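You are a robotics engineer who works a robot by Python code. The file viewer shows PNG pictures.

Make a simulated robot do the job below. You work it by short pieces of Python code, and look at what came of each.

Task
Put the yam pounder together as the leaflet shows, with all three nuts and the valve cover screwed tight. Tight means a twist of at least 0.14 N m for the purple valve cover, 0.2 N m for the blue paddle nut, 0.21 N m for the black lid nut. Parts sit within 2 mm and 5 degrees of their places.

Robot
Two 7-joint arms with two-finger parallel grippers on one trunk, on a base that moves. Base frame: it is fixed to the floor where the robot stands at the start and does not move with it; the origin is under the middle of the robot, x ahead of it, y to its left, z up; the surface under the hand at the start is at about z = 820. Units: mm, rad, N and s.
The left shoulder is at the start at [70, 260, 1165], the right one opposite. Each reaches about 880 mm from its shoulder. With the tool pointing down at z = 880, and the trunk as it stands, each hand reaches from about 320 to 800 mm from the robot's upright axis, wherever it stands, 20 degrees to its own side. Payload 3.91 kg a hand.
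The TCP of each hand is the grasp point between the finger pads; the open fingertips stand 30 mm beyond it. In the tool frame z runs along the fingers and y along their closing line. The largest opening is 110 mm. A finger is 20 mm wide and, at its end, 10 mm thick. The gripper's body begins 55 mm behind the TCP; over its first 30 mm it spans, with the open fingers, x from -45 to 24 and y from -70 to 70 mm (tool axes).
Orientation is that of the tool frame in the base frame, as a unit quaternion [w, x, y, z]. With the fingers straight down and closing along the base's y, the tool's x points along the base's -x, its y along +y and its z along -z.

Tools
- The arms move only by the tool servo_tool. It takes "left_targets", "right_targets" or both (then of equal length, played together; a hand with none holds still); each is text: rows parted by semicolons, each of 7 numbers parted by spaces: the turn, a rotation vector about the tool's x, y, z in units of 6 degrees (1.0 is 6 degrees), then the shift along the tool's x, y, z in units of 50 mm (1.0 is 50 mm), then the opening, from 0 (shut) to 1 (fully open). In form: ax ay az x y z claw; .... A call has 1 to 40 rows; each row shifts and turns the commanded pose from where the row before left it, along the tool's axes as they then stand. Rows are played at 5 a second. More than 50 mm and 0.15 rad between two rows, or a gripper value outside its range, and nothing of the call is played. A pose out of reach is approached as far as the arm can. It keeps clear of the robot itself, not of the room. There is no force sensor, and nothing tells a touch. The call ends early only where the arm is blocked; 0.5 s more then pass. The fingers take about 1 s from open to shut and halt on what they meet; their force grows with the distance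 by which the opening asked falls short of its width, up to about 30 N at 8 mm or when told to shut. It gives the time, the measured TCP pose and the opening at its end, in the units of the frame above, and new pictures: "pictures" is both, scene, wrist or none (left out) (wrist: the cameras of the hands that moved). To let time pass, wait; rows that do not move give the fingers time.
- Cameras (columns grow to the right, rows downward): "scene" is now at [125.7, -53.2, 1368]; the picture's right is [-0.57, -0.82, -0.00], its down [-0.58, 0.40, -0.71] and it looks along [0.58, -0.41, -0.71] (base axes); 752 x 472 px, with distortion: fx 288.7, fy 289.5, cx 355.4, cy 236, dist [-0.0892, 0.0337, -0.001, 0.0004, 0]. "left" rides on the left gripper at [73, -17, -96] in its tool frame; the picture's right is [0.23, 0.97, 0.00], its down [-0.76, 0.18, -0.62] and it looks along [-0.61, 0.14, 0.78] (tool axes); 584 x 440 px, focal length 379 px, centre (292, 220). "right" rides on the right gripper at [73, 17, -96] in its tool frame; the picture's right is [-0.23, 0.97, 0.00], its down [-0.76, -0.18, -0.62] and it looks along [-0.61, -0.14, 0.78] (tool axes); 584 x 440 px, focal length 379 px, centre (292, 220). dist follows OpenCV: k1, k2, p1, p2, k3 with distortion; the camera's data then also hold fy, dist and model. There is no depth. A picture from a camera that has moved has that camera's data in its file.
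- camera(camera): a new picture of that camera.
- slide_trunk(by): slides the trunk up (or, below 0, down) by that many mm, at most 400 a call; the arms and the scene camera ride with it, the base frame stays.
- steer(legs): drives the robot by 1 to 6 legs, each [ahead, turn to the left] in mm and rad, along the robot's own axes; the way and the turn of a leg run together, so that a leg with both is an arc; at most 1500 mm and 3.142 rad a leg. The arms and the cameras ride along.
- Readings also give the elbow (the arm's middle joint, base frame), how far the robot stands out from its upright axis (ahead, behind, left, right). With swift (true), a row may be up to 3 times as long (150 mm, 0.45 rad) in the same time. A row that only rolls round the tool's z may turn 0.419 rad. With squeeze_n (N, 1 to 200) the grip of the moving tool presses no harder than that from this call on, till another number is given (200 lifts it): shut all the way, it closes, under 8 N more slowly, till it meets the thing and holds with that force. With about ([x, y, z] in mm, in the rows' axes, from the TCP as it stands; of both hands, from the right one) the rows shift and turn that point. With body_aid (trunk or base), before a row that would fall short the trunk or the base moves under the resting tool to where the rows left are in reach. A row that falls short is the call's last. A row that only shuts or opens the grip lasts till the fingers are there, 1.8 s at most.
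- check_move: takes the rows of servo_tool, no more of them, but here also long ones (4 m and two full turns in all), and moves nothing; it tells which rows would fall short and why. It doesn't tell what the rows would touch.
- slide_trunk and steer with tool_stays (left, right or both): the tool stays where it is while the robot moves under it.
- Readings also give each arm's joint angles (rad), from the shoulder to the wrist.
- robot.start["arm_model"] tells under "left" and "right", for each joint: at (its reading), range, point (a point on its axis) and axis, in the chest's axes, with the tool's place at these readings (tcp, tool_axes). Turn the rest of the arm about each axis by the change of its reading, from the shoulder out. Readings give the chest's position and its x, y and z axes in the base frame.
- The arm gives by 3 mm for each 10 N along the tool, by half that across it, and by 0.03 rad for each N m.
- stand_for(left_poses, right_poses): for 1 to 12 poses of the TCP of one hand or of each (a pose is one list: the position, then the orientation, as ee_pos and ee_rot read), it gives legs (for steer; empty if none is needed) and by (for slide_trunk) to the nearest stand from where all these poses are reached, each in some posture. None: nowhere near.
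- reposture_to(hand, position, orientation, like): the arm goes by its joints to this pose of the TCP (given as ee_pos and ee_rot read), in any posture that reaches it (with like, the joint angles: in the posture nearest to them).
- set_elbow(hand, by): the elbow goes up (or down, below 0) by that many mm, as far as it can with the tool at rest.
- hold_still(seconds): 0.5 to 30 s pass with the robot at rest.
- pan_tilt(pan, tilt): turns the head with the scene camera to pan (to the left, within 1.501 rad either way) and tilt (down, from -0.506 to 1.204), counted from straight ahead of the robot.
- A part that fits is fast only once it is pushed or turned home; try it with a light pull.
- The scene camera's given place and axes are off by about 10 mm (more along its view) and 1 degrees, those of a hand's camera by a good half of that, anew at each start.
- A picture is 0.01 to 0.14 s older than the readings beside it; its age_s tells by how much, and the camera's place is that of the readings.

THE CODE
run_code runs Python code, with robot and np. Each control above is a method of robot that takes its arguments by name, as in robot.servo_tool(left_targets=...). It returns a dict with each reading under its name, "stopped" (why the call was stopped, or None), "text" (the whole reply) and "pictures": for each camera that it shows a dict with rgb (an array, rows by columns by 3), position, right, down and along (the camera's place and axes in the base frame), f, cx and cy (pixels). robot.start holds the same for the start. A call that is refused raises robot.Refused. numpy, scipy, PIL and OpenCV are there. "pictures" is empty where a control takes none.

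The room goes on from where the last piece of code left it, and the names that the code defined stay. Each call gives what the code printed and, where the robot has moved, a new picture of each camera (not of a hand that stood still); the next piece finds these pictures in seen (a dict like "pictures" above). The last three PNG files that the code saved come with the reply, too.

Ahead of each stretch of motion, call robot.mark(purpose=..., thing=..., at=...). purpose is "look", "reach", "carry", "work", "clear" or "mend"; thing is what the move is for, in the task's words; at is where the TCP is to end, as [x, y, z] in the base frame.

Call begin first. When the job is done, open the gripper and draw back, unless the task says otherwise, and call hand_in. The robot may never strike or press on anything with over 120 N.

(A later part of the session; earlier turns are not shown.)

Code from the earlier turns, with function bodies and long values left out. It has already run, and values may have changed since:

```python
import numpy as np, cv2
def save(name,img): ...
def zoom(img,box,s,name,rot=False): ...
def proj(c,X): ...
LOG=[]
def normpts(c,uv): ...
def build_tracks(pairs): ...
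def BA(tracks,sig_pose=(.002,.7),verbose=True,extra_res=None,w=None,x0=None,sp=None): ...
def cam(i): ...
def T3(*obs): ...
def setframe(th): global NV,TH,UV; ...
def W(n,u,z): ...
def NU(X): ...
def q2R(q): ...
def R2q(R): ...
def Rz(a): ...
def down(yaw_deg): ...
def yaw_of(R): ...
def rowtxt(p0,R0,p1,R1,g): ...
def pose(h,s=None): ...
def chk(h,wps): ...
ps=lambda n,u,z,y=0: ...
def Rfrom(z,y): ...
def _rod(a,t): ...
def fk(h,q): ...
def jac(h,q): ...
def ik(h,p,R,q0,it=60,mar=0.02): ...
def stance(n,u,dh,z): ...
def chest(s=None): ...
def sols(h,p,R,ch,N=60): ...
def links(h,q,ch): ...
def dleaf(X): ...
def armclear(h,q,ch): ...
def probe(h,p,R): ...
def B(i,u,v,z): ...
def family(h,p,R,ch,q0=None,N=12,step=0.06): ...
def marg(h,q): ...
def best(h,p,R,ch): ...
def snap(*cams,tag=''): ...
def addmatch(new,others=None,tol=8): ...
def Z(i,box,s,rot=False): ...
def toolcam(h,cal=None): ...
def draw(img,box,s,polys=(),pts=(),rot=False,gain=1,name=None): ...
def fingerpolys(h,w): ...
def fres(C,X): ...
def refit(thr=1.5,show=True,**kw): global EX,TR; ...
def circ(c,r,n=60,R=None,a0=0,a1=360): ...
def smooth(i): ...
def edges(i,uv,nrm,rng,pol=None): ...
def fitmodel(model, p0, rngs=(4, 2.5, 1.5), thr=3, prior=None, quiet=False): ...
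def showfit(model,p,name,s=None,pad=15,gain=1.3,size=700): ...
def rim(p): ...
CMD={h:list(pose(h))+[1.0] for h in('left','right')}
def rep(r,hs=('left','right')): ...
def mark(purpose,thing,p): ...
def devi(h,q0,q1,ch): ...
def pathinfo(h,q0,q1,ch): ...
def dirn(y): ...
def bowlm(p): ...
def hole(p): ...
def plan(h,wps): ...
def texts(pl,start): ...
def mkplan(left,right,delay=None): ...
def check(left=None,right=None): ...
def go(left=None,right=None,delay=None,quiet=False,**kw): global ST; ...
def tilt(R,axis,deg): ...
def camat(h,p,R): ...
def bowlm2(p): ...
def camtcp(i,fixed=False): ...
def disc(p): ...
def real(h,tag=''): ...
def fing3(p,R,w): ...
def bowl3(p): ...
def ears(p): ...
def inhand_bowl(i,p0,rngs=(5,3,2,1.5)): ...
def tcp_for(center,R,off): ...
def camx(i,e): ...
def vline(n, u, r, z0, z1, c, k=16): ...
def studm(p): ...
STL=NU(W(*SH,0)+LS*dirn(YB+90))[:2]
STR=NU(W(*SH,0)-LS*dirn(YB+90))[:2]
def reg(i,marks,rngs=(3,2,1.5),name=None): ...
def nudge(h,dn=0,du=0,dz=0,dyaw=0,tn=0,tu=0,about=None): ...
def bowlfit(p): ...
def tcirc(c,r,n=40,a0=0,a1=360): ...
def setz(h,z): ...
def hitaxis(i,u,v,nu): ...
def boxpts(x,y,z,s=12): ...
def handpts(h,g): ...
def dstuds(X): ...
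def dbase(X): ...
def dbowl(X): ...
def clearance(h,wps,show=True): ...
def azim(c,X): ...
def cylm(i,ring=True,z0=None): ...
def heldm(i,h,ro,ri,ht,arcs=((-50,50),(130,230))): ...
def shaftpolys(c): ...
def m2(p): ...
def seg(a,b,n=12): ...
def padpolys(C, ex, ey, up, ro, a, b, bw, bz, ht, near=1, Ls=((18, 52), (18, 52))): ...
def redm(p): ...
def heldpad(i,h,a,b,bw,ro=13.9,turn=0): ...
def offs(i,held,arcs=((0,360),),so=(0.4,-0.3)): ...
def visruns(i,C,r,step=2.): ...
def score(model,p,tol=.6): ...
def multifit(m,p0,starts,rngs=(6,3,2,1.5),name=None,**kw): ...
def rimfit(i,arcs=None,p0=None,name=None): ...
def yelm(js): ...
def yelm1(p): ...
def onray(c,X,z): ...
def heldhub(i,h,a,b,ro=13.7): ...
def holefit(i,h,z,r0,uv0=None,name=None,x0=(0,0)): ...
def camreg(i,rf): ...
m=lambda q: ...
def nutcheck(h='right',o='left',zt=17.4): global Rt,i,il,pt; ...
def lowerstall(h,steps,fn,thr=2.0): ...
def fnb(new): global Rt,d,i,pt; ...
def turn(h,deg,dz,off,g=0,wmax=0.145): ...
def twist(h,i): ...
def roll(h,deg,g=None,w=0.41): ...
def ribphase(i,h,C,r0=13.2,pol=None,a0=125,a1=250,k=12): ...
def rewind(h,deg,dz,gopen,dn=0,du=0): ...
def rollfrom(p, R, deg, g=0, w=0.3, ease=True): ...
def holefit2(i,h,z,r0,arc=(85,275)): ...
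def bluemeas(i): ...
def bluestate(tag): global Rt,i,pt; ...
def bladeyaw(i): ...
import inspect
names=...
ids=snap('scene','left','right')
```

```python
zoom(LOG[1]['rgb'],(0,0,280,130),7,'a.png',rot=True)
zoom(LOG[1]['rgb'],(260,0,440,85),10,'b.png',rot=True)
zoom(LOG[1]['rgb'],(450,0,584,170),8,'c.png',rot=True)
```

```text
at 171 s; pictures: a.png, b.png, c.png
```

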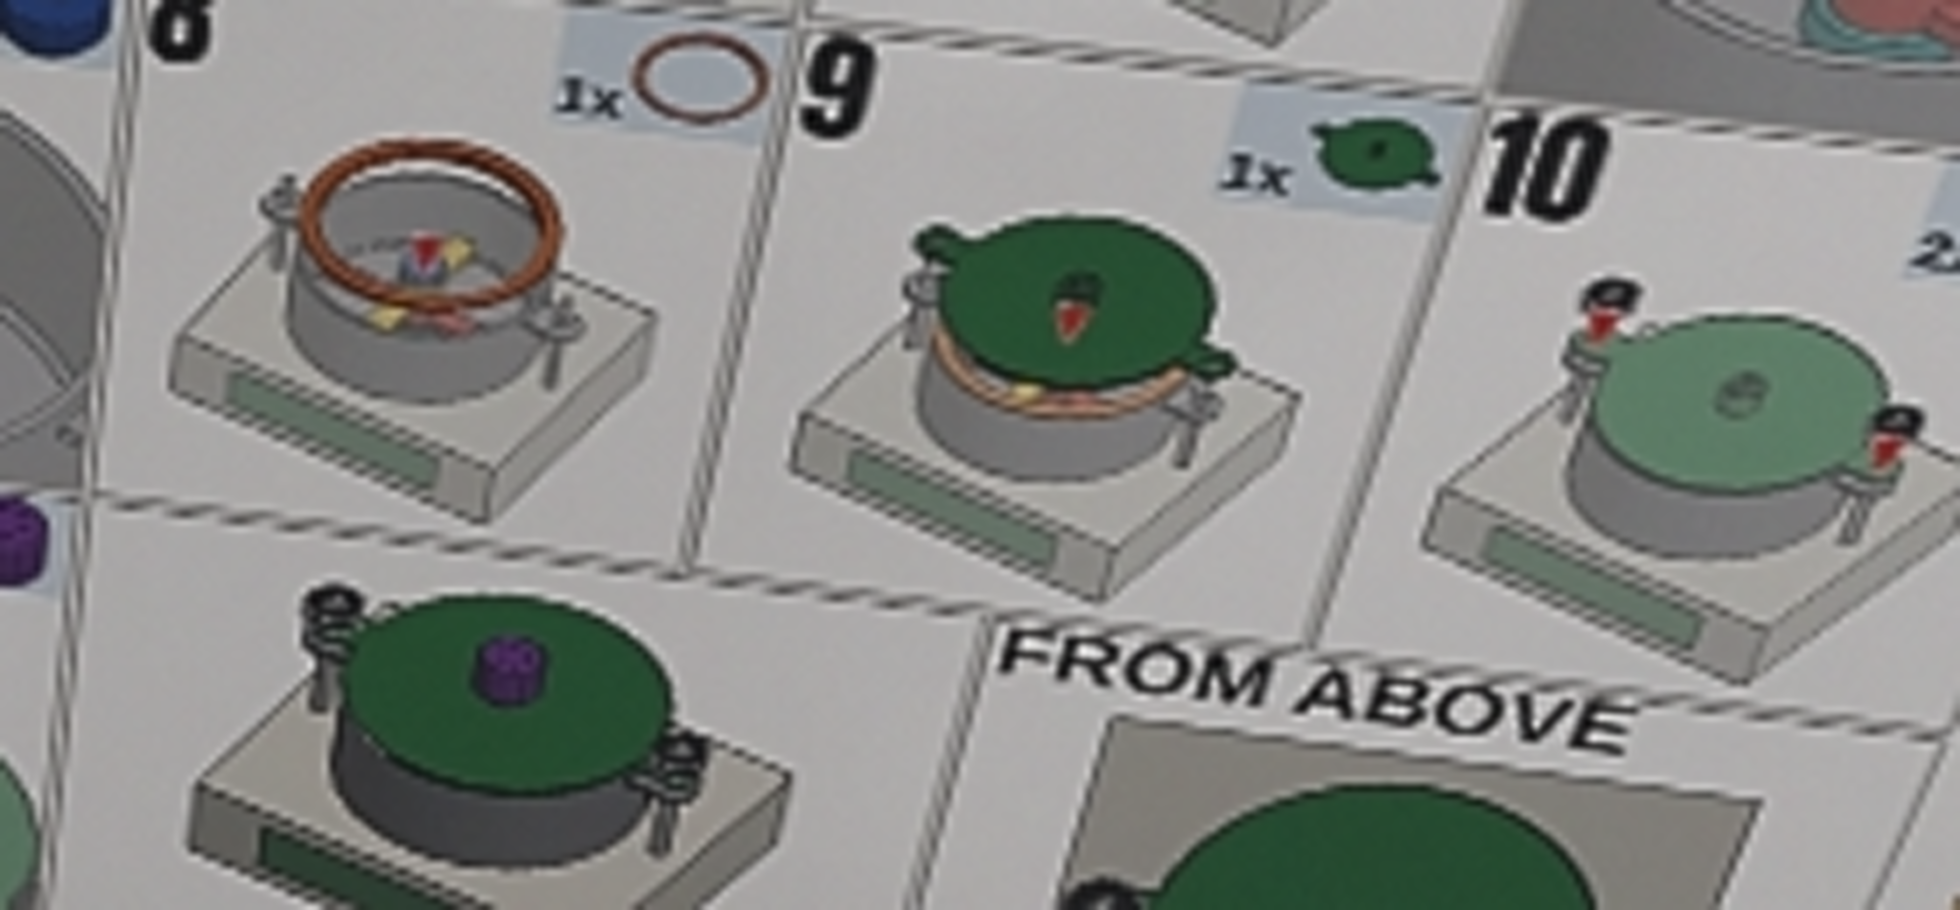

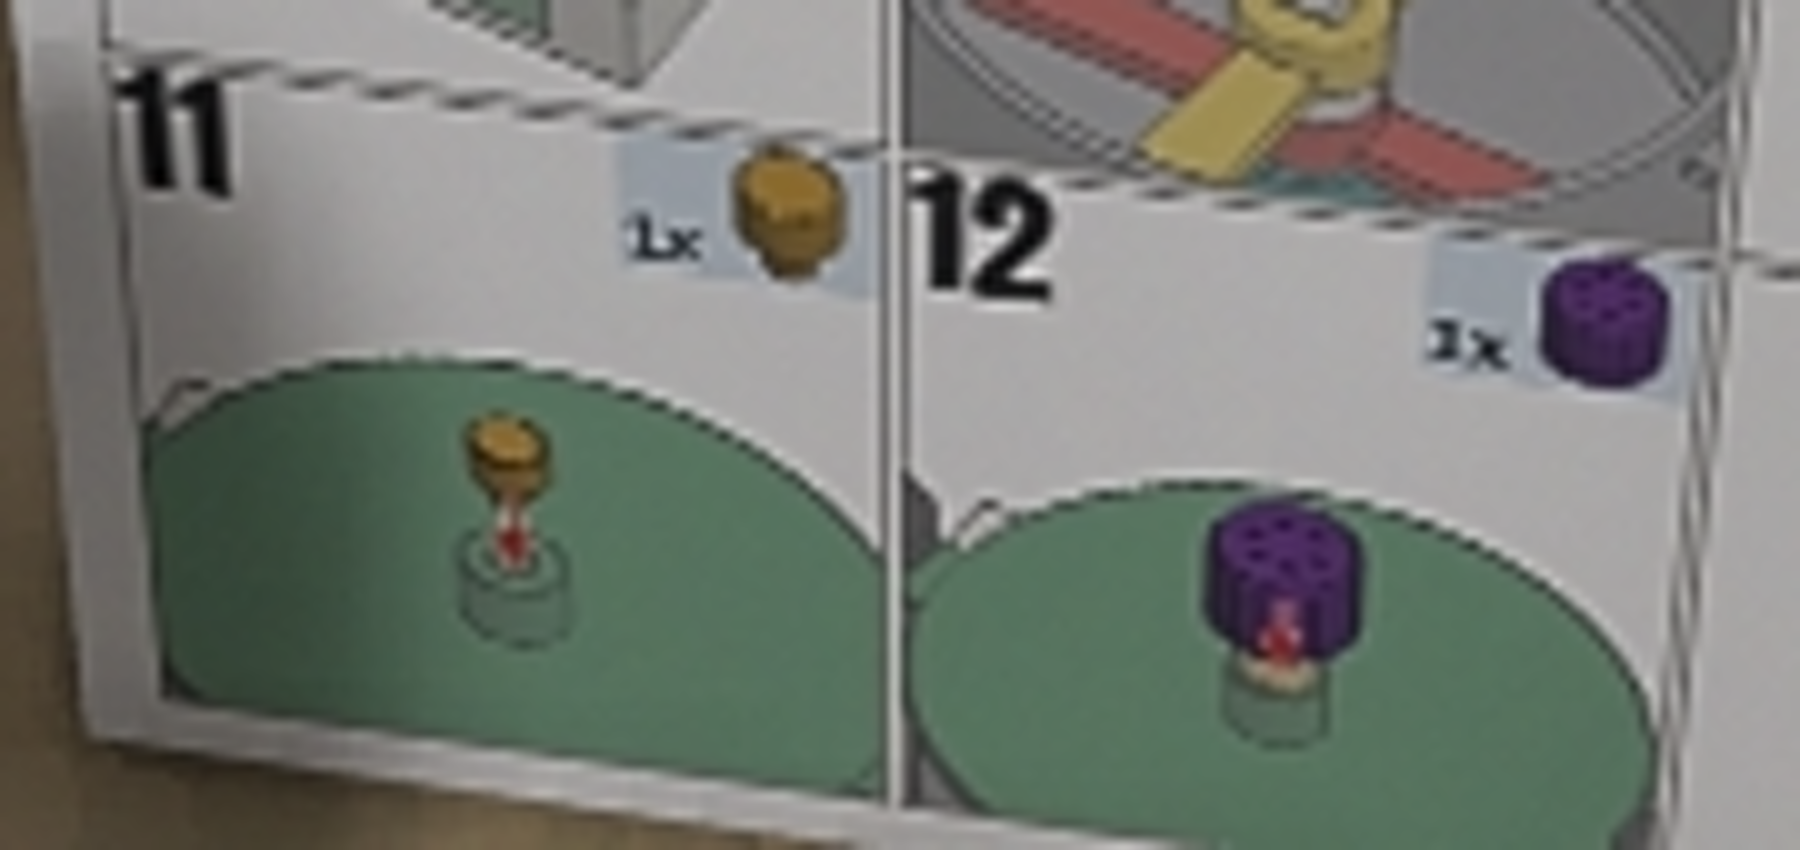

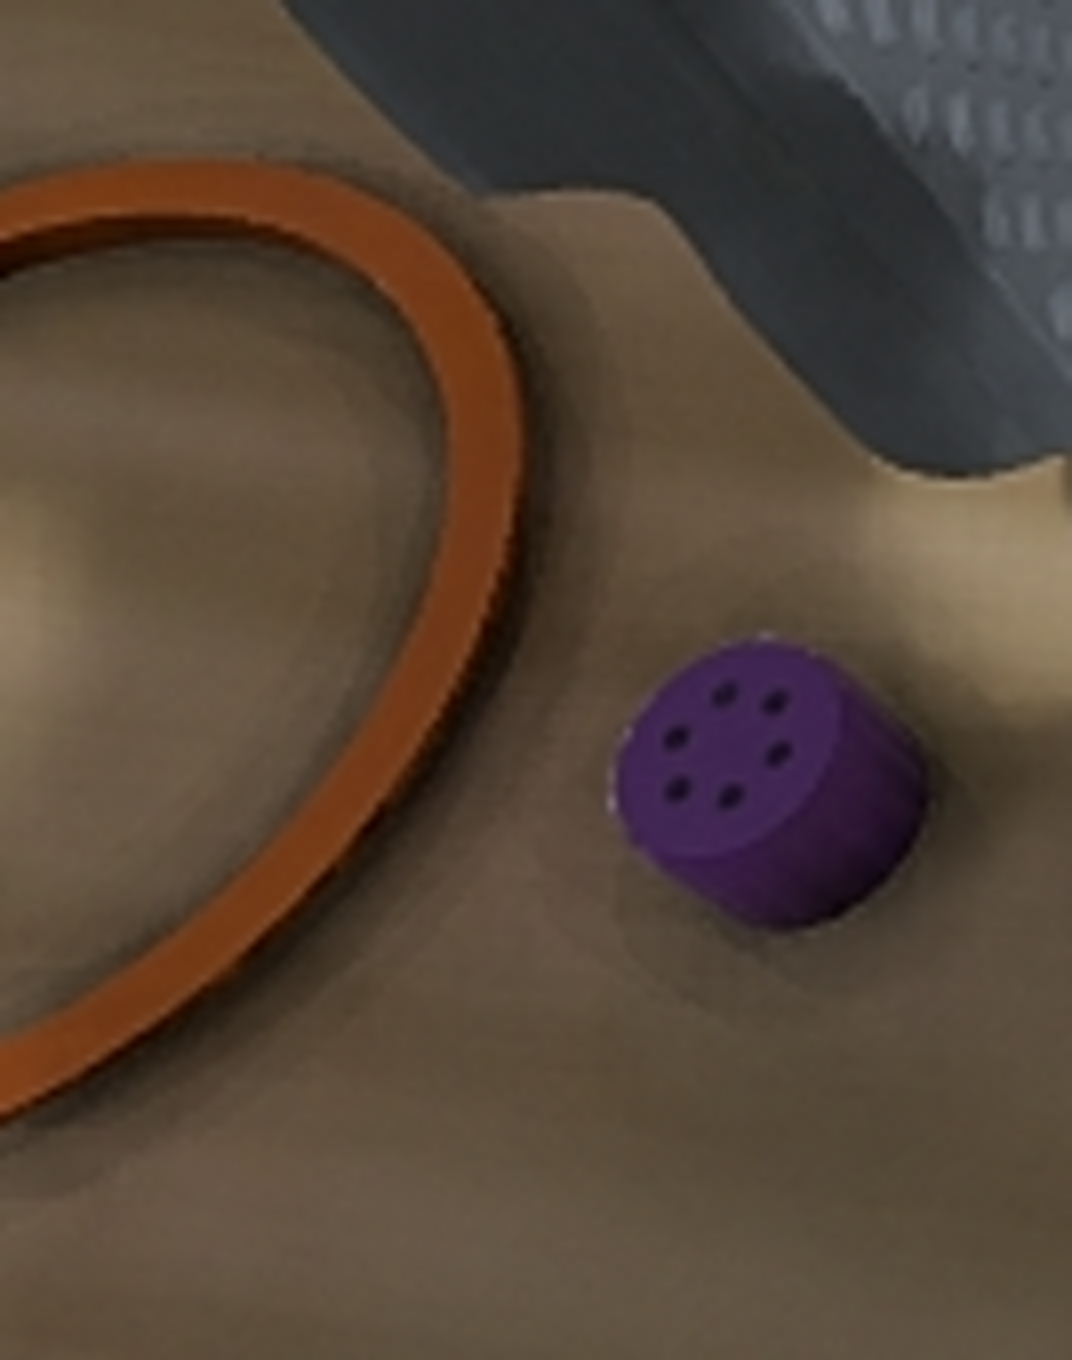

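```python
vis=[]
for k,c in enumerate(LOG):
    cc=cam(k); X=W(516,-96,825)
    if (X-cc['position'])@cc['along']<=0: continue
    uv=proj(cc,circ(X,80,12)); H,Wd=c['rgb'].shape[:2]
    f=((uv[:,0]>0)&(uv[:,0]<Wd)&(uv[:,1]>0)&(uv[:,1]<H)).mean()
    if f>0.2: vis.append((k,c['cam'],round(f,2),round(np.linalg.norm(X-cc['position']))))
print(vis)
zoom(LOG[2]['rgb'],(150,0,310,110),10,'a.png',rot=True)
zoom(LOG[0]['rgb'],(250,200,450,380),7,'b.png')
```

```text
[(0, 'scene', np.float64(1.0), 663), (1, 'right', np.float64(0.5), 608), (2, 'left', np.float64(0.67), 537), (3, 'scene', np.float64(1.0), 867), (4, 'left', np.float64(0.5), 769), (5, 'right', np.float64(0.75), 803), (6, 'scene', np.float64(1.0), 853), (7, 'scene', np.float64(1.0), 847), (11, 'scene', np.float64(1.0), 847), (14, 'scene', np.float64(1.0), 848), (17, 'scene', np.float64(1.0), 848), (20, 'scene', np.float64(1.0), 848), (24, 'right', np.float64(1.0), 676), (26, 'scene', np.float64(1.0), 845), (27, 'right', np.float64(1.0), 663), (29, 'scene', np.float64(1.0), 845), (30, 'right', np.float64(1.0), 654), (32, 'scene', np.float64(1.0), 846), (33, 'right', np.float64(1.0), 648), (34, 'right', np.float64(0.83), 637), (36, 'scene', np.float64(1.0), 847), (37, 'right', np.float64(0.67), 637), (40, 'scene', np.float64(1.0), 845), (42, 'right', np.float64(1.0), 670), (44, 'right', np.float64(1.0), 643), (46, 'right', np.float64(1.0), 644), (47, 'right', np.float64(1.0), 640), (48, 'right', np.float64(0.67), 628), (50, 'right', np.float64(0.5), 624), (53, 'right', np.float64(1.0), 815), (54, 'scene', np.float64(1.0), 846), (57, 'right', np.float64(1.0), 814), (63, 'right', np.float64(1.0), 814), (65, 'right', np.float64(1.0), 815), (66, 'scene', np.float64(1.0), 845), (72, 'right', np.float64(1.0), 814), (73, 'right',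 np.float64(0.67), 568), (75, 'scene', np.float64(1.0), 845), (78, 'right', np.float64(0.5), 635), (80, 'right', np.float64(0.5), 634), (81, 'right', np.float64(0.33), 628), (83, 'right', np.float64(0.33), 625), (84, 'right', np.float64(0.33), 622), (88, 'scene', np.float64(1.0), 848), (101, 'right', np.float64(1.0), 646), (117, 'scene', np.float64(1.0), 846), (120, 'scene', np.float64(1.0), 846), (121, 'scene', np.float64(1.0), 846)]
at 171 s; pictures: a.png, b.png
```

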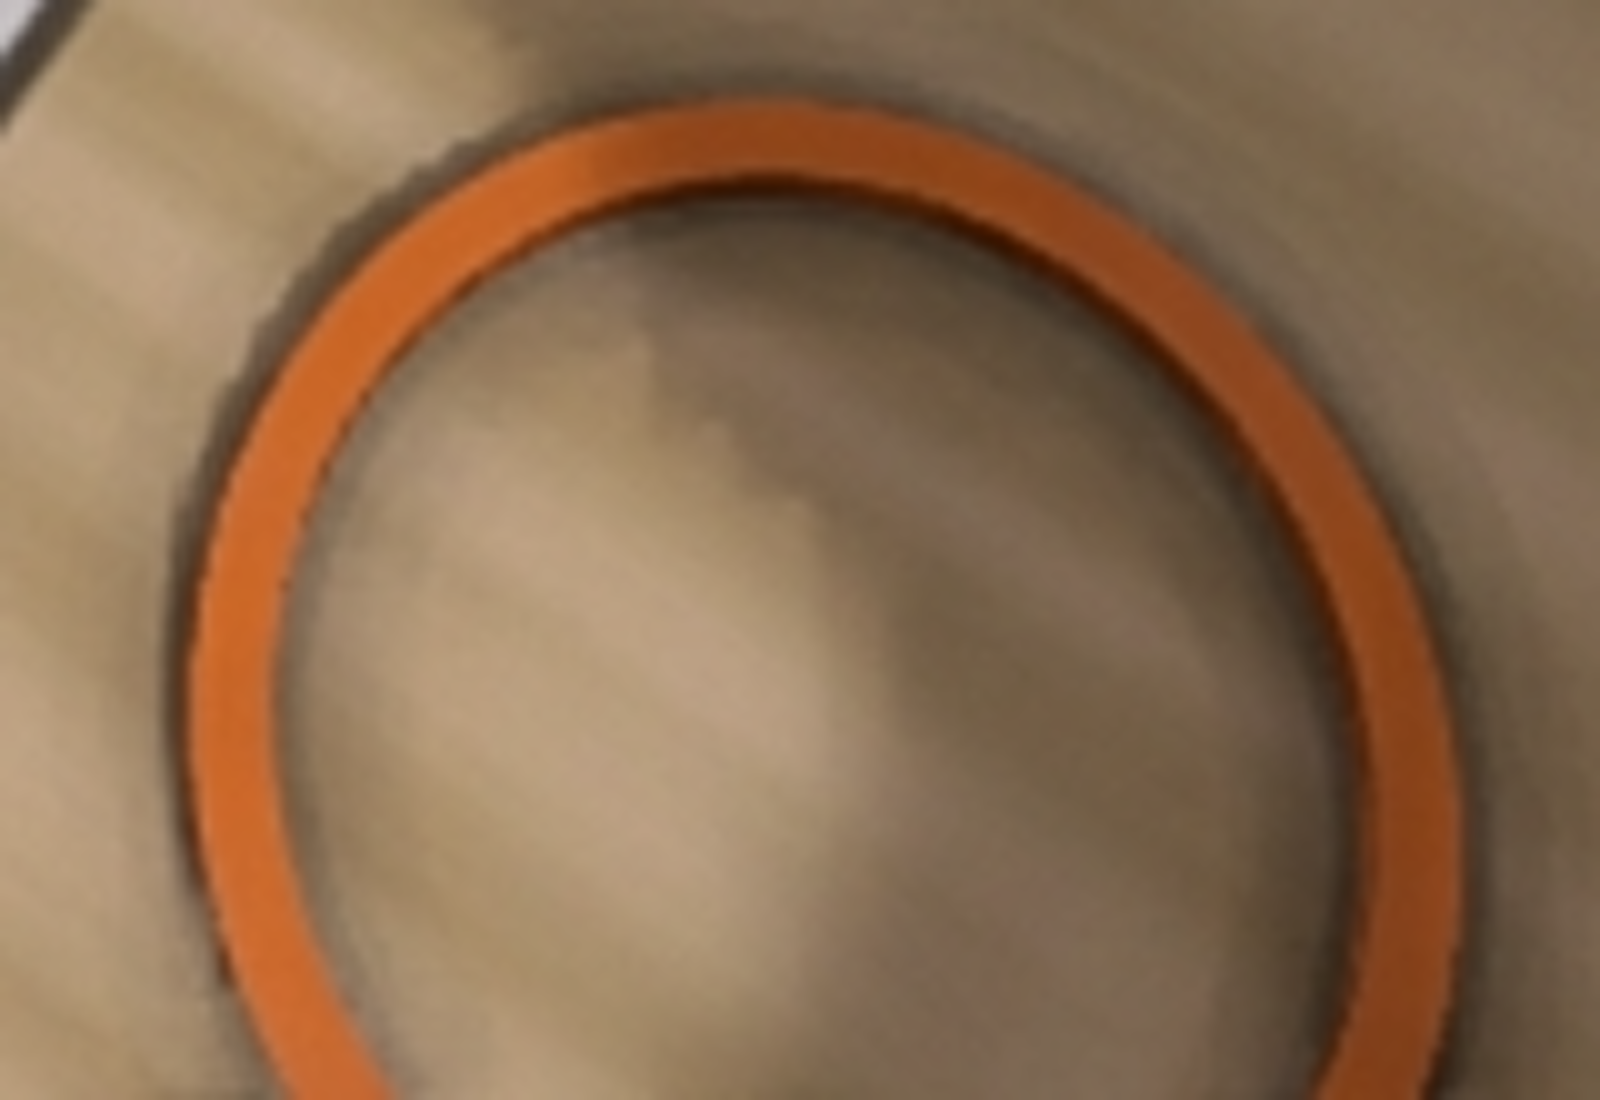

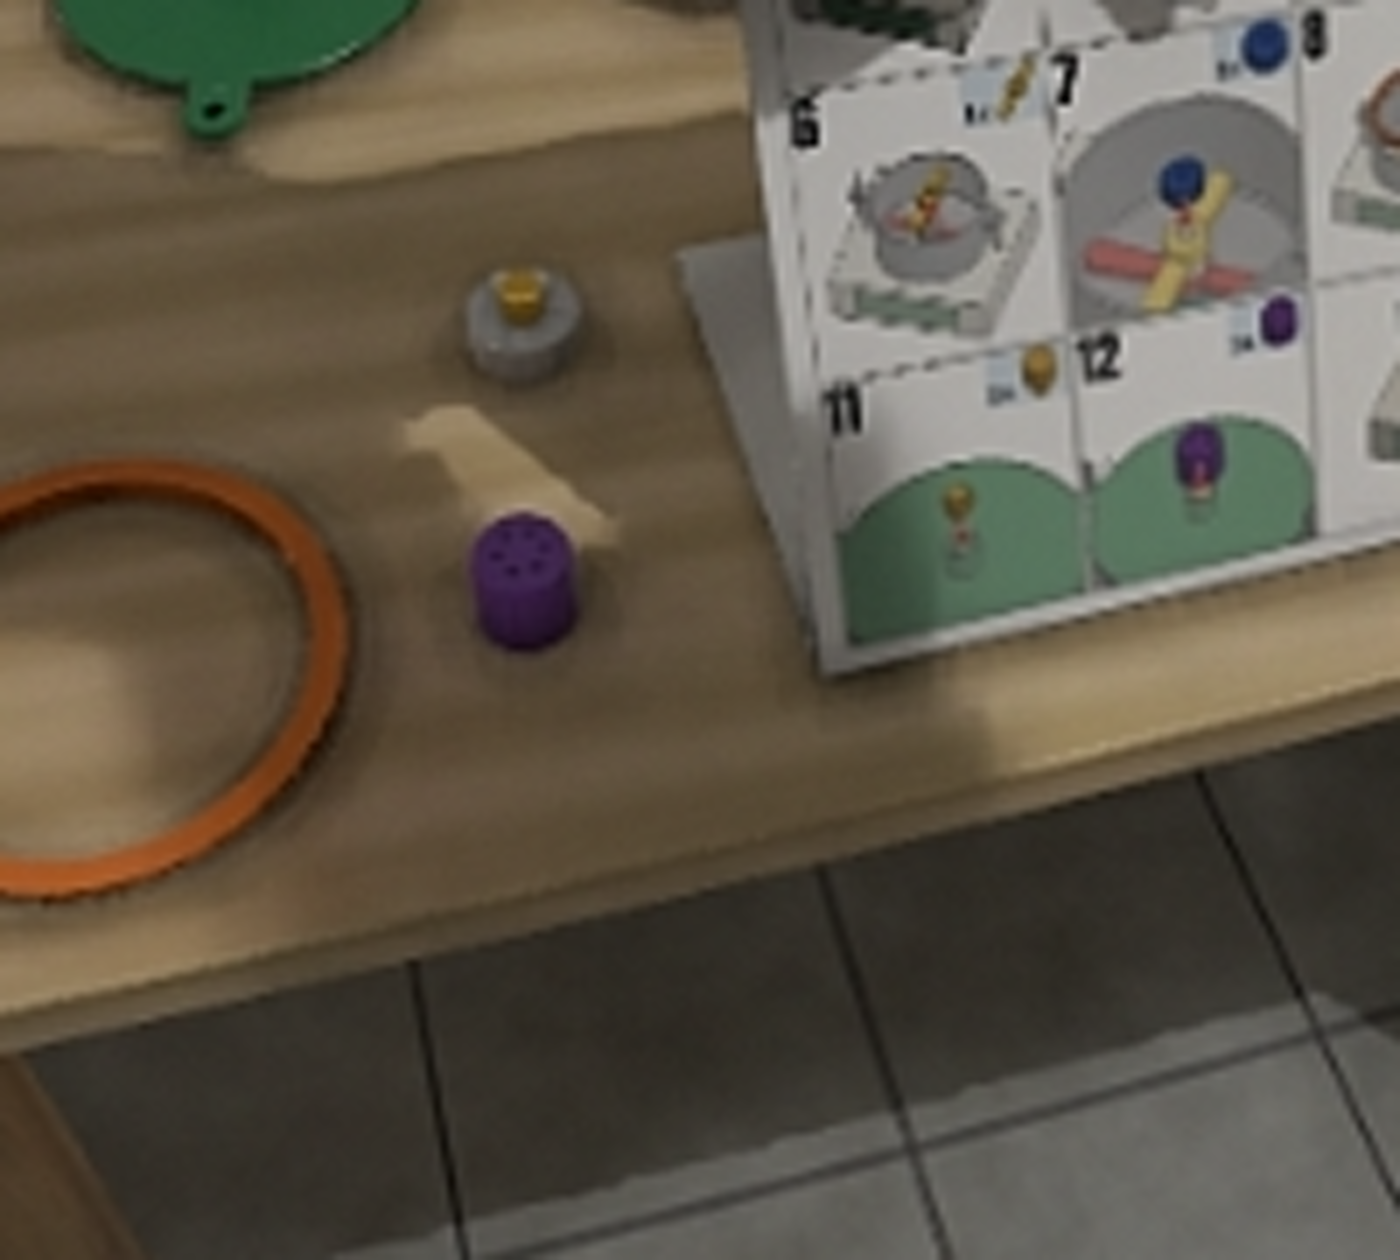

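```python
OR=[1,0,-1]
def gm(ids):
    def m(p):
        n,u,z,ro,ri=p; out=[]
        for i in ids:
            c=cam(i); out+= [(i,c,circ(W(n,u,z),ro,90),[-1,0,1]),(i,c,circ(W(n,u,z),ri,90),[1,0,-1])]
        return out
    return m
for ids in([1],[2],[4],[5],[0],[1,2,4,5]):
    m=gm(ids)
    if len(ids)==1:
        mm=lambda p:m([p[0],p[1],828,p[2],p[3]])
        p=fitmodel(mm,[516,-96,81,70],rngs=(5,3,1.5))
    else:
        p=fitmodel(m,[516,-96,828,81,70],rngs=(5,3,1.5)); showfit(m,p,'a.png',size=800)
```

```text
fit [520.45 -94.74  79.07  68.49] n 84 med 0.07 sd [0.11 0.17 0.15 0.15]
fit [520.3  -95.19  79.24  68.33] n 122 med 0.08 sd [0.08 0.06 0.07 0.07]
fit [519.91 -94.07  78.95  68.39] n 92 med 0.03 sd [0.16 0.12 0.14 0.14]
fit [520.13 -94.75  79.07  68.59] n 141 med 0.06 sd [0.08 0.06 0.07 0.07]
fit [520.51 -95.15  79.05  68.26] n 180 med 0.09 sd [0.09 0.08 0.08 0.09]
fit [520.23 -94.86 827.85  79.15  68.48] n 439 med 0.11 sd [0.06 0.06 0.11 0.04 0.04]
at 171 s; pictures: a.png
```

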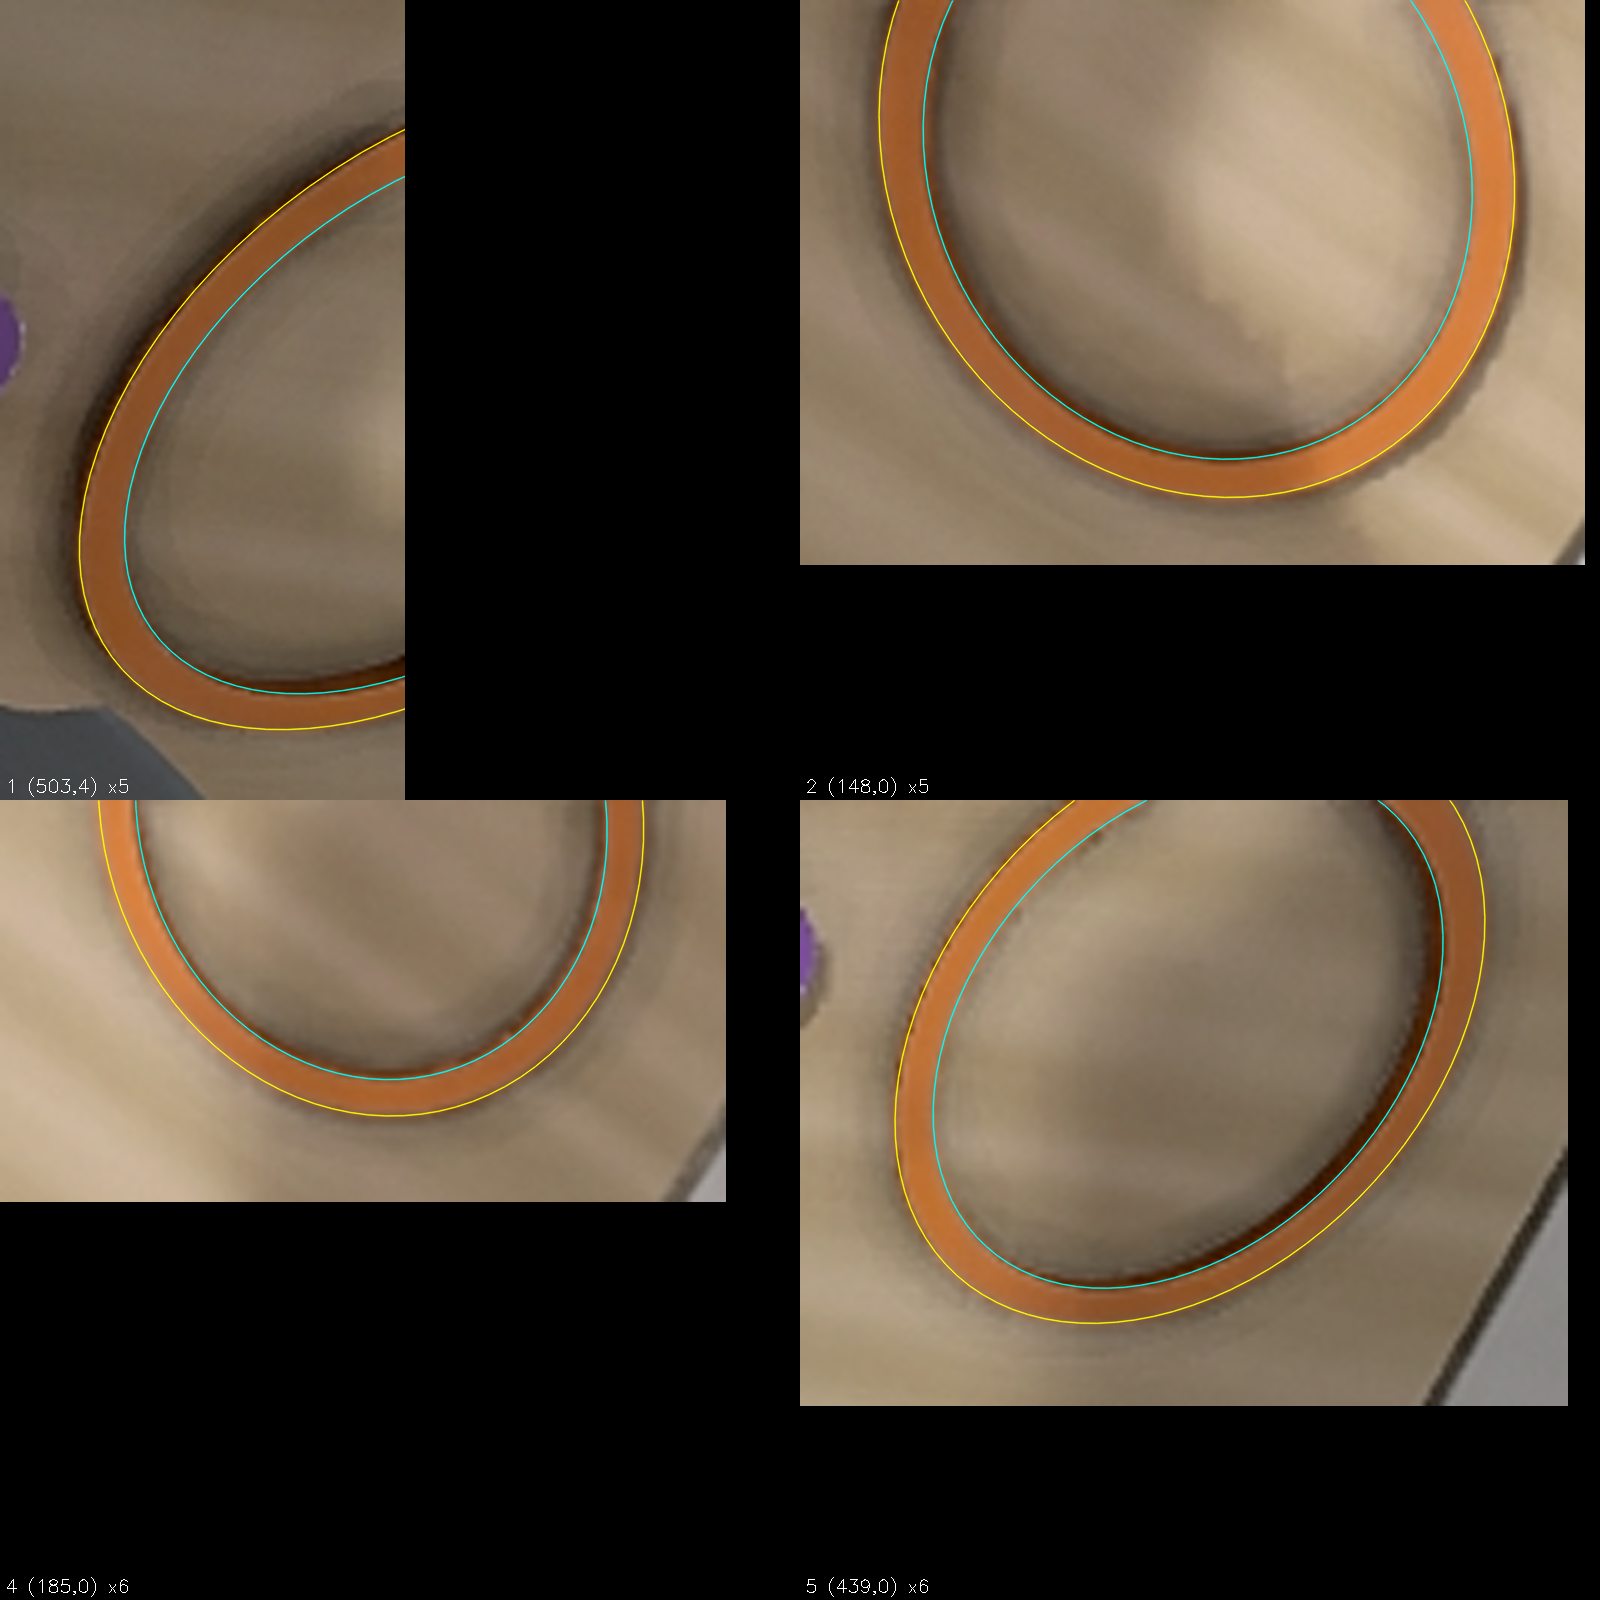

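```python
GC=np.array([520.2,-94.9,827.9])
ims=[]
for i in(30,33,44,47,73,101):
    c=cam(i); uv=proj(c,circ(W(*GC),80,30)); x0,y0=np.clip(uv.min(0)-8,0,None).astype(int); x1,y1=(uv.max(0)+8).astype(int)
    x1=min(x1,584);y1=min(y1,440)
    im=draw(LOG[i]['rgb'],(x0,y0,x1,y1),5,[],gain=1.5); o=np.zeros((500,760,3),np.uint8); o[:im.shape[0],:im.shape[1]]=im[:500,:760]; ims.append(o)
save('a.png',np.vstack([np.hstack(ims[:2]),np.hstack(ims[2:4]),np.hstack(ims[4:])]))
draw(LOG[1]['rgb'],(505,15,584,155),11,[],gain=2.0,name='b.png',rot=True)
```

```text
at 171 s; pictures: a.png, b.png
```

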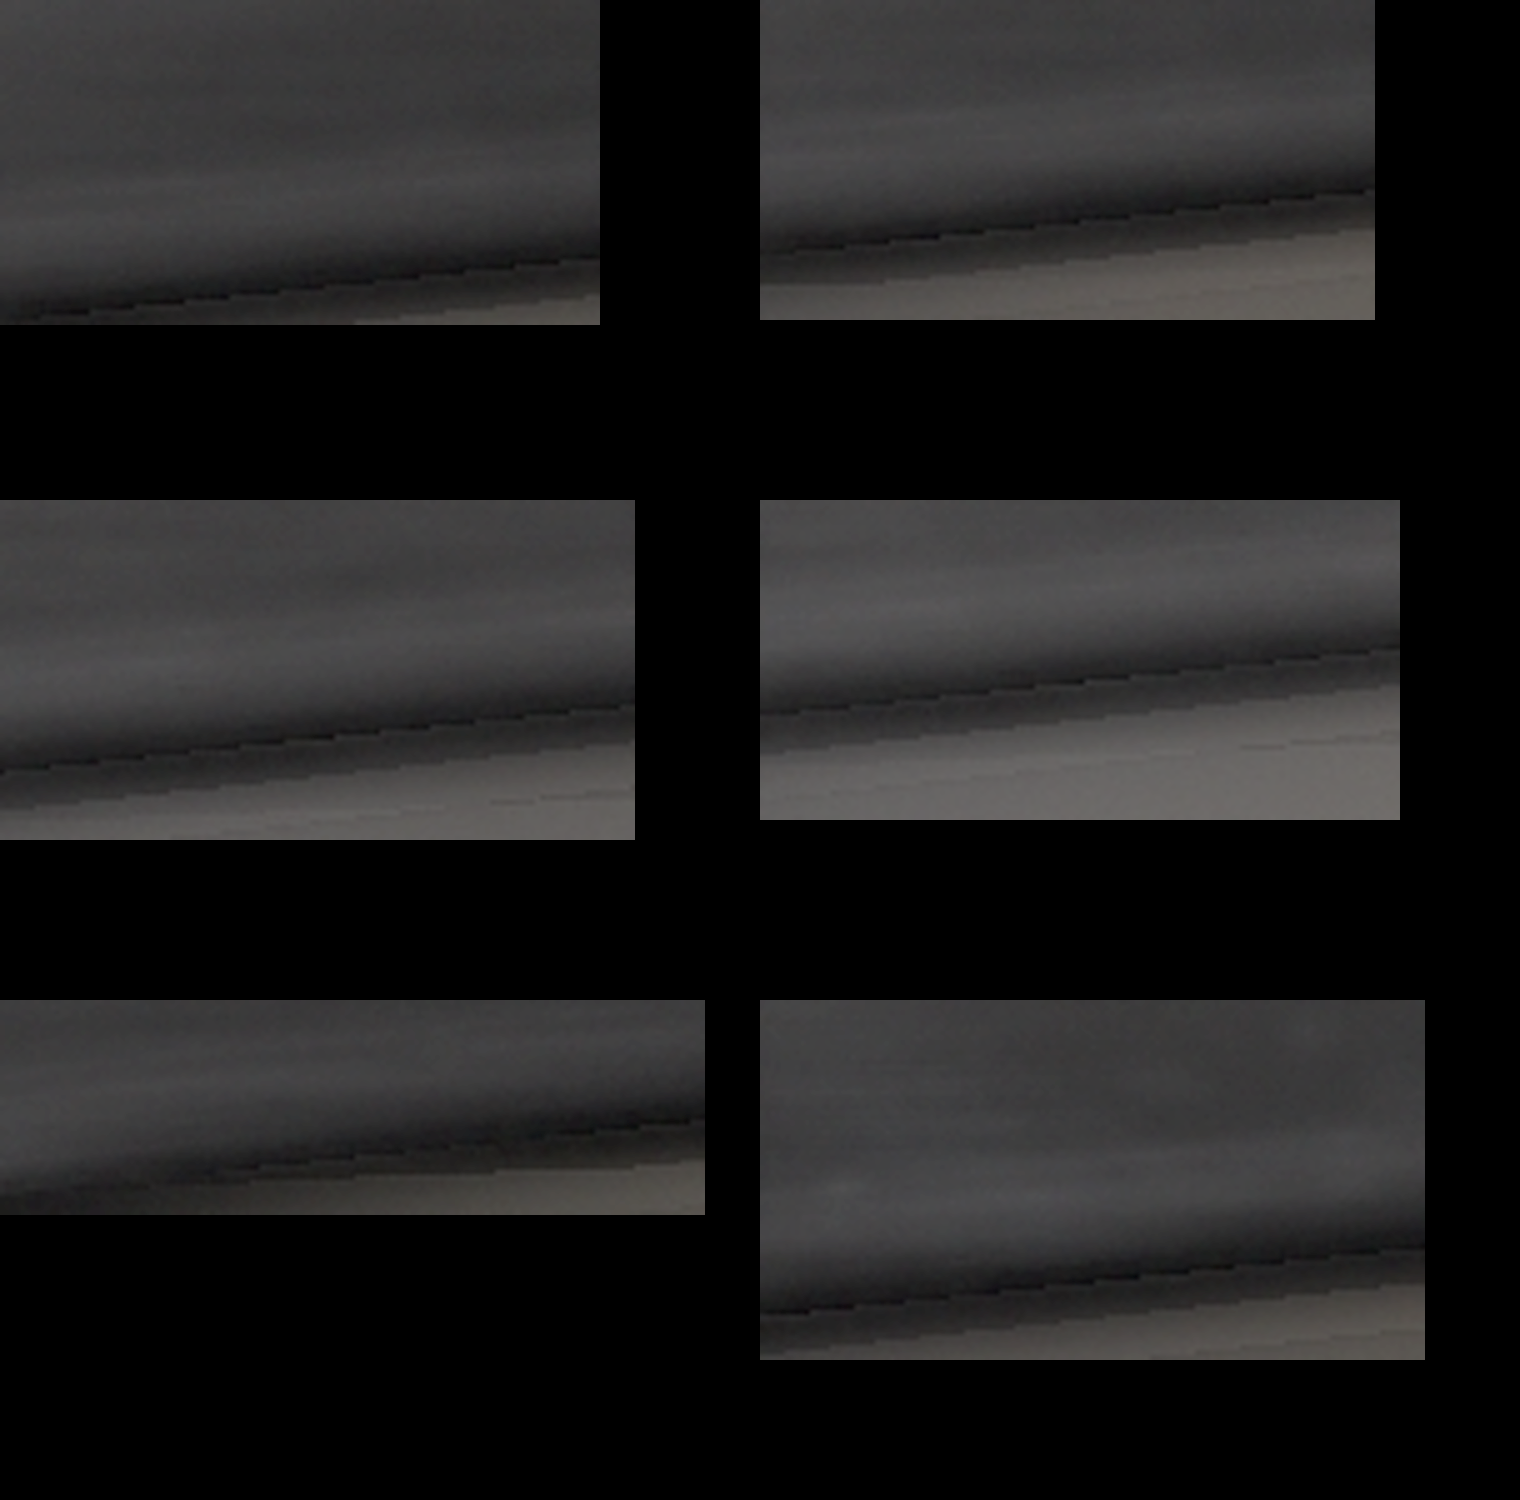

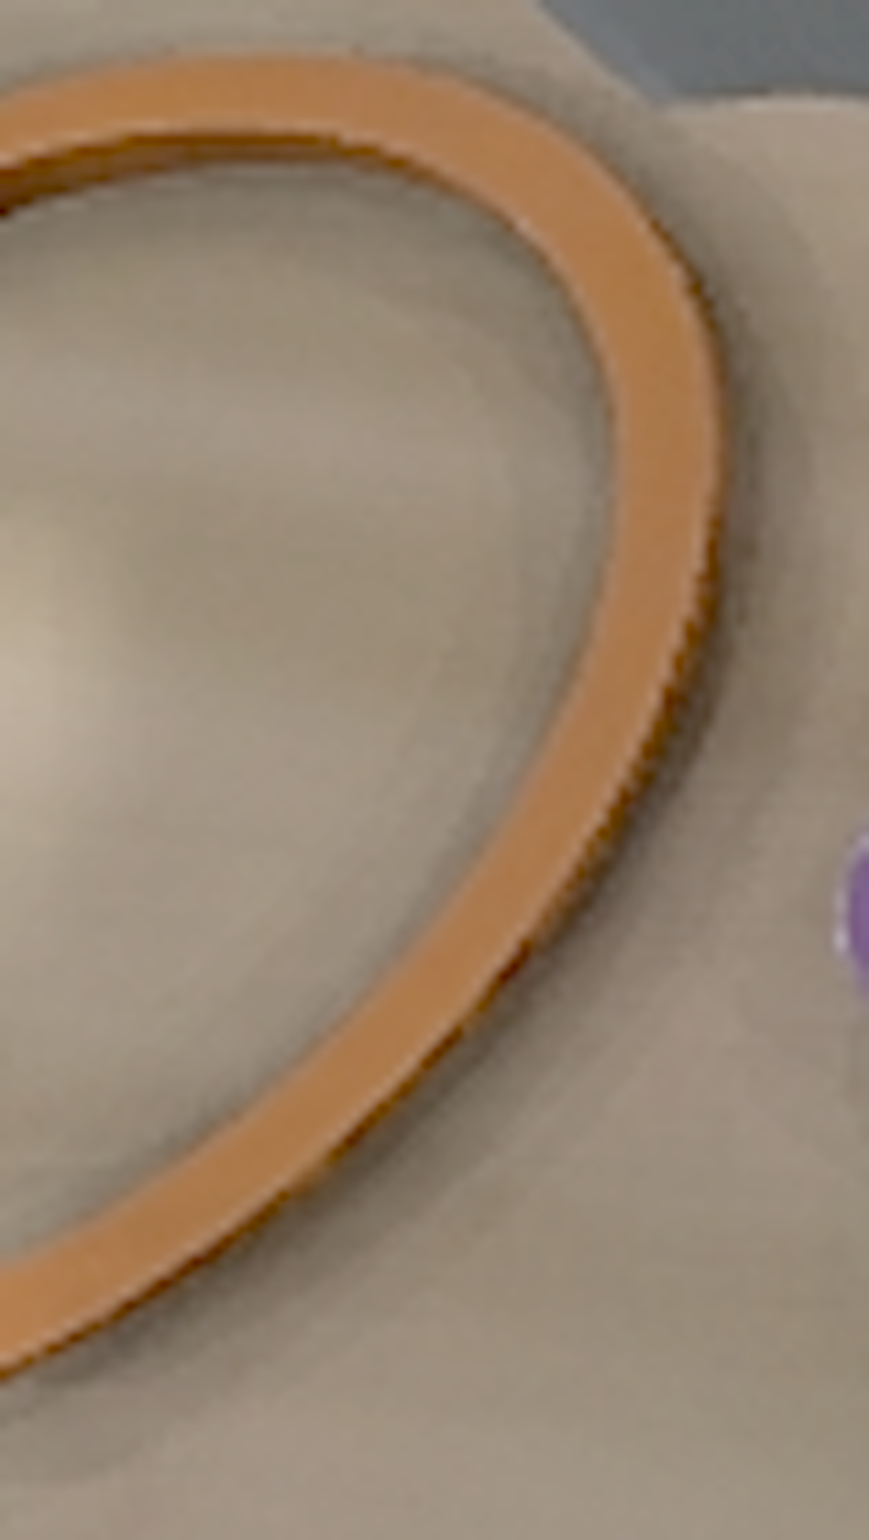

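```python
ch=chest()
print('gasket pick')
for yaw in range(0,-211,-30):
    R=down(yaw); p=W(GC[0],GC[1],852)-R@np.array([0,73.7,0])
    print(yaw,NU(p).round(),best('left',p,R,ch))
print('gasket place')
for yaw in range(-45,-136,-22):
    R=down(yaw); p=W(873.2,276.3,1011)-R@np.array([0,73.7,0])
    print(yaw,NU(p).round(),best('left',p,R,ch))
def dears(X):
    a=np.c_[X@NV,X@UV,X[:,2]]
    return min(np.hypot(np.maximum(np.hypot(a[:,0]-s[0],a[:,1]-s[1])-13,0),np.maximum(np.maximum(a[:,2]-1003,965-a[:,2]),0)).min() for s in(STL,STR))
for nm,(n_,u_) in(('nut1',(933.7,440)),('nut2',(694,413.5))):
    print(nm)
    for yaw in range(-30,331,15):
        R=down(yaw); o=[]
        for z in range(853,1100,10):
            H=W(n_,u_,z)+handpts('right',.42)@R.T
            o.append([dleaf(H).min(),1011-(H@NV).max(),dstuds(H),dears(H),dbase(H),dbowl(H)])
        print(yaw,np.min(o,0).round())
```

```text
gasket pick
0 [520. -21. 852.] (np.float64(0.38), 147, array([ 0.23,  0.97, -1.2 ,  2.13, -1.07, -0.96,  2.33]), array([ 468., -261., 1176.]))
-30 [483. -31. 852.] (np.float64(0.35), 165, array([-0.2 ,  0.94, -0.73,  2.16, -1.09, -1.04,  1.58]), array([ 377., -258., 1163.]))
-60 [456. -58. 852.] (np.float64(0.35), 199, array([-0.59,  0.79, -0.21,  2.16, -1.1 , -1.03,  0.7 ]), array([ 277., -232., 1162.]))
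-90 [447. -95. 852.] (np.float64(0.39), 236, array([-0.74,  0.74,  0.02,  2.13, -1.08, -0.95, -0.03]), array([ 239., -224., 1176.]))
-120 [ 456. -132.  852.] (np.float64(0.43), 268, array([-0.71,  1.03, -0.21,  2.08, -0.79, -0.8 , -0.49]), array([ 296., -288., 1231.]))
-150 [ 483. -159.  852.] (np.float64(0.5), 288, array([-0.65,  1.07, -0.19,  2.01, -0.86, -0.72, -0.99]), array([ 315., -296., 1235.]))
-180 [ 520. -169.  852.] (np.float64(0.56), 294, array([-0.46,  1.12, -0.33,  1.95, -0.91, -0.66, -1.44]), array([ 354., -303., 1235.]))
-210 [ 557. -159.  852.] (np.float64(0.59), 283, array([-0.08,  1.2 , -0.75,  1.92, -0.88, -0.62, -1.82]), array([ 415., -310., 1244.]))
gasket place
-45 [ 821.  328. 1011.] (np.float64(0.28), 222, array([ 1.5 , -0.13, -1.96,  1.31, -1.18,  0.03,  2.26]), array([ 766.,  118., 1365.]))
-67 [ 805.  305. 1011.] (np.float64(0.33), 206, array([ 1.54, -0.07, -2.02,  1.47, -1.13,  0.01,  1.97]), array([ 772.,   96., 1378.]))
-89 [ 800.  278. 1011.] (np.float64(0.39), 201, array([ 1.57, -0.01, -2.07,  1.57, -1.07, -0.  ,  1.62]), array([ 775.,   73., 1389.]))
-111 [ 804.  250. 1011.] (np.float64(0.43), 205, array([ 1.59,  0.05, -2.1 ,  1.62, -1.04, -0.  ,  1.22]), array([ 777.,   50., 1396.]))
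-133 [ 819.  226. 1011.] (np.float64(0.43), 220, array([ 1.61,  0.1 , -2.13,  1.61, -1.01,  0.01,  0.78]), array([ 778.,   31., 1401.]))
nut1
-30 [226.   2.   2.   0.   6.   1.]
-15 [216.  15.   0.   0.   5.  16.]
0 [215.  31.  14.   5.   7.  19.]
15 [206.  15.  11.   2.   5.  23.]
30 [206.   2.  11.   2.   6.  21.]
45 [214.  -5.  12.   3.   8.  12.]
60 [229.  -8.   8.   0.   8.  12.]
75 [250.  -4.   0.   0.   8.  23.]
90 [255.   5.  17.   8.   9.  40.]
105 [246.   1.  30.  21.   8.  50.]
120 [242.   2.  38.  29.   8.  48.]
135 [244.  -8.  38.  29.   8.  35.]
150 [252. -24.  35.  26.   6.  19.]
165 [265. -33.  24.  15.   5.  11.]
180 [281. -35.  11.   2.   7.  14.]
195 [265. -43.   5.   0.   5.  23.]
210 [252. -44.  10.   1.   6.  21.]
225 [244. -36.  13.   4.   8.  20.]
240 [242. -20.   8.   0.   8.  27.]
255 [246.   1.  19.  10.   9.  19.]
270 [255.   5.  36.  27.  23.   1.]
285 [250.  -4.  28.  19.  16.   0.]
300 [251.  -8.   6.   0.   8.   0.]
315 [242.  -5.   0.   0.   8.   0.]
330 [226.   2.   2.   0.   6.   1.]
nut2
-30 [  0. 242. 102.  93.  16.  64.]
-15 [  0. 255. 117. 108.  28.  63.]
0 [  0. 271. 132. 123.  45.  71.]
15 [  0. 255. 136. 127.  47.  86.]
30 [  0. 242. 128. 119.  44. 100.]
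45 [  0. 234. 111. 102.  34. 100.]
60 [  0. 232.  99.  90.  21.  85.]
75 [ 11. 236.  97.  88.  11.  71.]
90 [ 15. 245. 106.  97.  19.  63.]
105 [  6. 241. 109. 100.  22.  64.]
120 [  2. 242. 105.  96.  18.  73.]
135 [  4. 232. 108.  99.  21.  73.]
150 [ 12. 216. 116. 107.  32.  71.]
165 [ 25. 207.  90.  81.  46.  76.]
180 [ 41. 205.  72.  63.  38.  67.]
195 [ 25. 196.  70.  61.  35.  46.]
210 [ 12. 196.  61.  52.  35.  35.]
225 [  4. 204.  65.  56.  35.  33.]
240 [  2. 219.  86.  77.  35.  25.]
255 [  6. 241. 106.  97.  21.  33.]
270 [ 15. 245. 106.  97.  19.  55.]
285 [ 11. 236. 110. 101.  21.  71.]
300 [ 12. 232. 101.  92.  18.  73.]
315 [  2. 234.  97.  88.  10.  73.]
330 [  0. 242. 102.  93.  16.  64.]
at 171 s; pictures: none, as the robot has not moved
```

```python
print(NU(LOG[72]['position']),NU(LOG[72]['along']),NU(LOG[72]['right_pos']))
def simcam(h,p,R):
    t=toolcam(h); c=dict(t); c['position']=p+R@np.array(t['position']); 
    for k in('right','down','along'): c[k]=R@np.array(t[k])
    return c
def scenepolys(c,extra=()):
    P=[circ(W(873.2,276.3,983.8),78.7),circ(W(*STL[:2],1003),4),circ(W(*STR[:2],1003),4),circ(W(933.7,440,835),14),circ(W(694,413.5,835),14),circ(W(*GC),79),circ(W(857,-13.5,830),79),circ(W(625,62.5,843),8),circ(W(509,42,853),17)]+list(extra)
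    return [proj(c,X) for X in P if ((X-c['position'])@c['along']).min()>20]
ims=[]
for p,R in((W(880,480,1100),tilt(down(90),NV,15)),(W(860,470,1080),tilt(down(70),dirn(-20),15)),(W(870,450,1090),tilt(down(80),dirn(-10),10)),(W(850,450,1100),tilt(down(60),dirn(-30),10))):
    c=simcam('right',p,R); print(NU(c['position']).round(),NU(c['along']).round(2),best('right',p,R,ch))
    ims.append(draw(LOG[72]['rgb'],(0,0,584,440),1,scenepolys(c)))
save('a.png',np.vstack([np.hstack(ims[:2]),np.hstack(ims[2:])]))
print('nut1',best('right',W(933.7,440,853),down(0),ch)); print('nut1',best('right',W(933.7,440,853),down(3),ch)); print('nut2',best('right',W(694,413.5,853),down(180),ch))
```

```text
[ 829.68  559.3  1187.3 ] [-0.26 -0.57 -0.78] [ 798.95  490.36 1090.5 ]
[ 865.  578. 1174.] [ 0.14 -0.8  -0.59] (np.float64(0.52), 307, array([ 1.72,  0.49, -2.03,  1.61, -0.94,  0.23,  1.14]), array([ 730.,  714., 1442.]))
[ 812.  557. 1154.] [ 0.4  -0.7  -0.59] (np.float64(0.54), 270, array([ 1.69,  0.51, -2.03,  1.76, -0.9 ,  0.03,  1.57]), array([ 728.,  722., 1430.]))
[ 839.  538. 1172.] [ 0.26 -0.71 -0.66] (np.float64(0.51), 292, array([ 1.73,  0.38, -2.06,  1.66, -0.96,  0.14,  1.44]), array([ 744.,  678., 1447.]))
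[ 791.  522. 1182.] [ 0.49 -0.57 -0.66] (np.float64(0.5), 272, array([ 1.76,  0.41, -2.06,  1.8 , -0.97,  0.03,  1.88]), array([ 740.,  686., 1458.]))
nut1 (np.float64(0.37), 125, array([ 0.87, -0.03, -0.49,  0.42, -0.82, -1.09,  1.09]), array([ 693.,  534., 1180.]))
nut1 (np.float64(0.2), 172, array([ 1.13, -0.18, -2.36,  0.26, -0.89,  0.48,  2.29]), array([ 713.,  473., 1227.]))
nut2 (np.float64(0.46), 98, array([ 1.17,  0.21, -2.11,  1.67, -0.98, -0.45, -0.15]), array([ 726.,  614., 1242.]))
at 171 s; pictures: a.png
```

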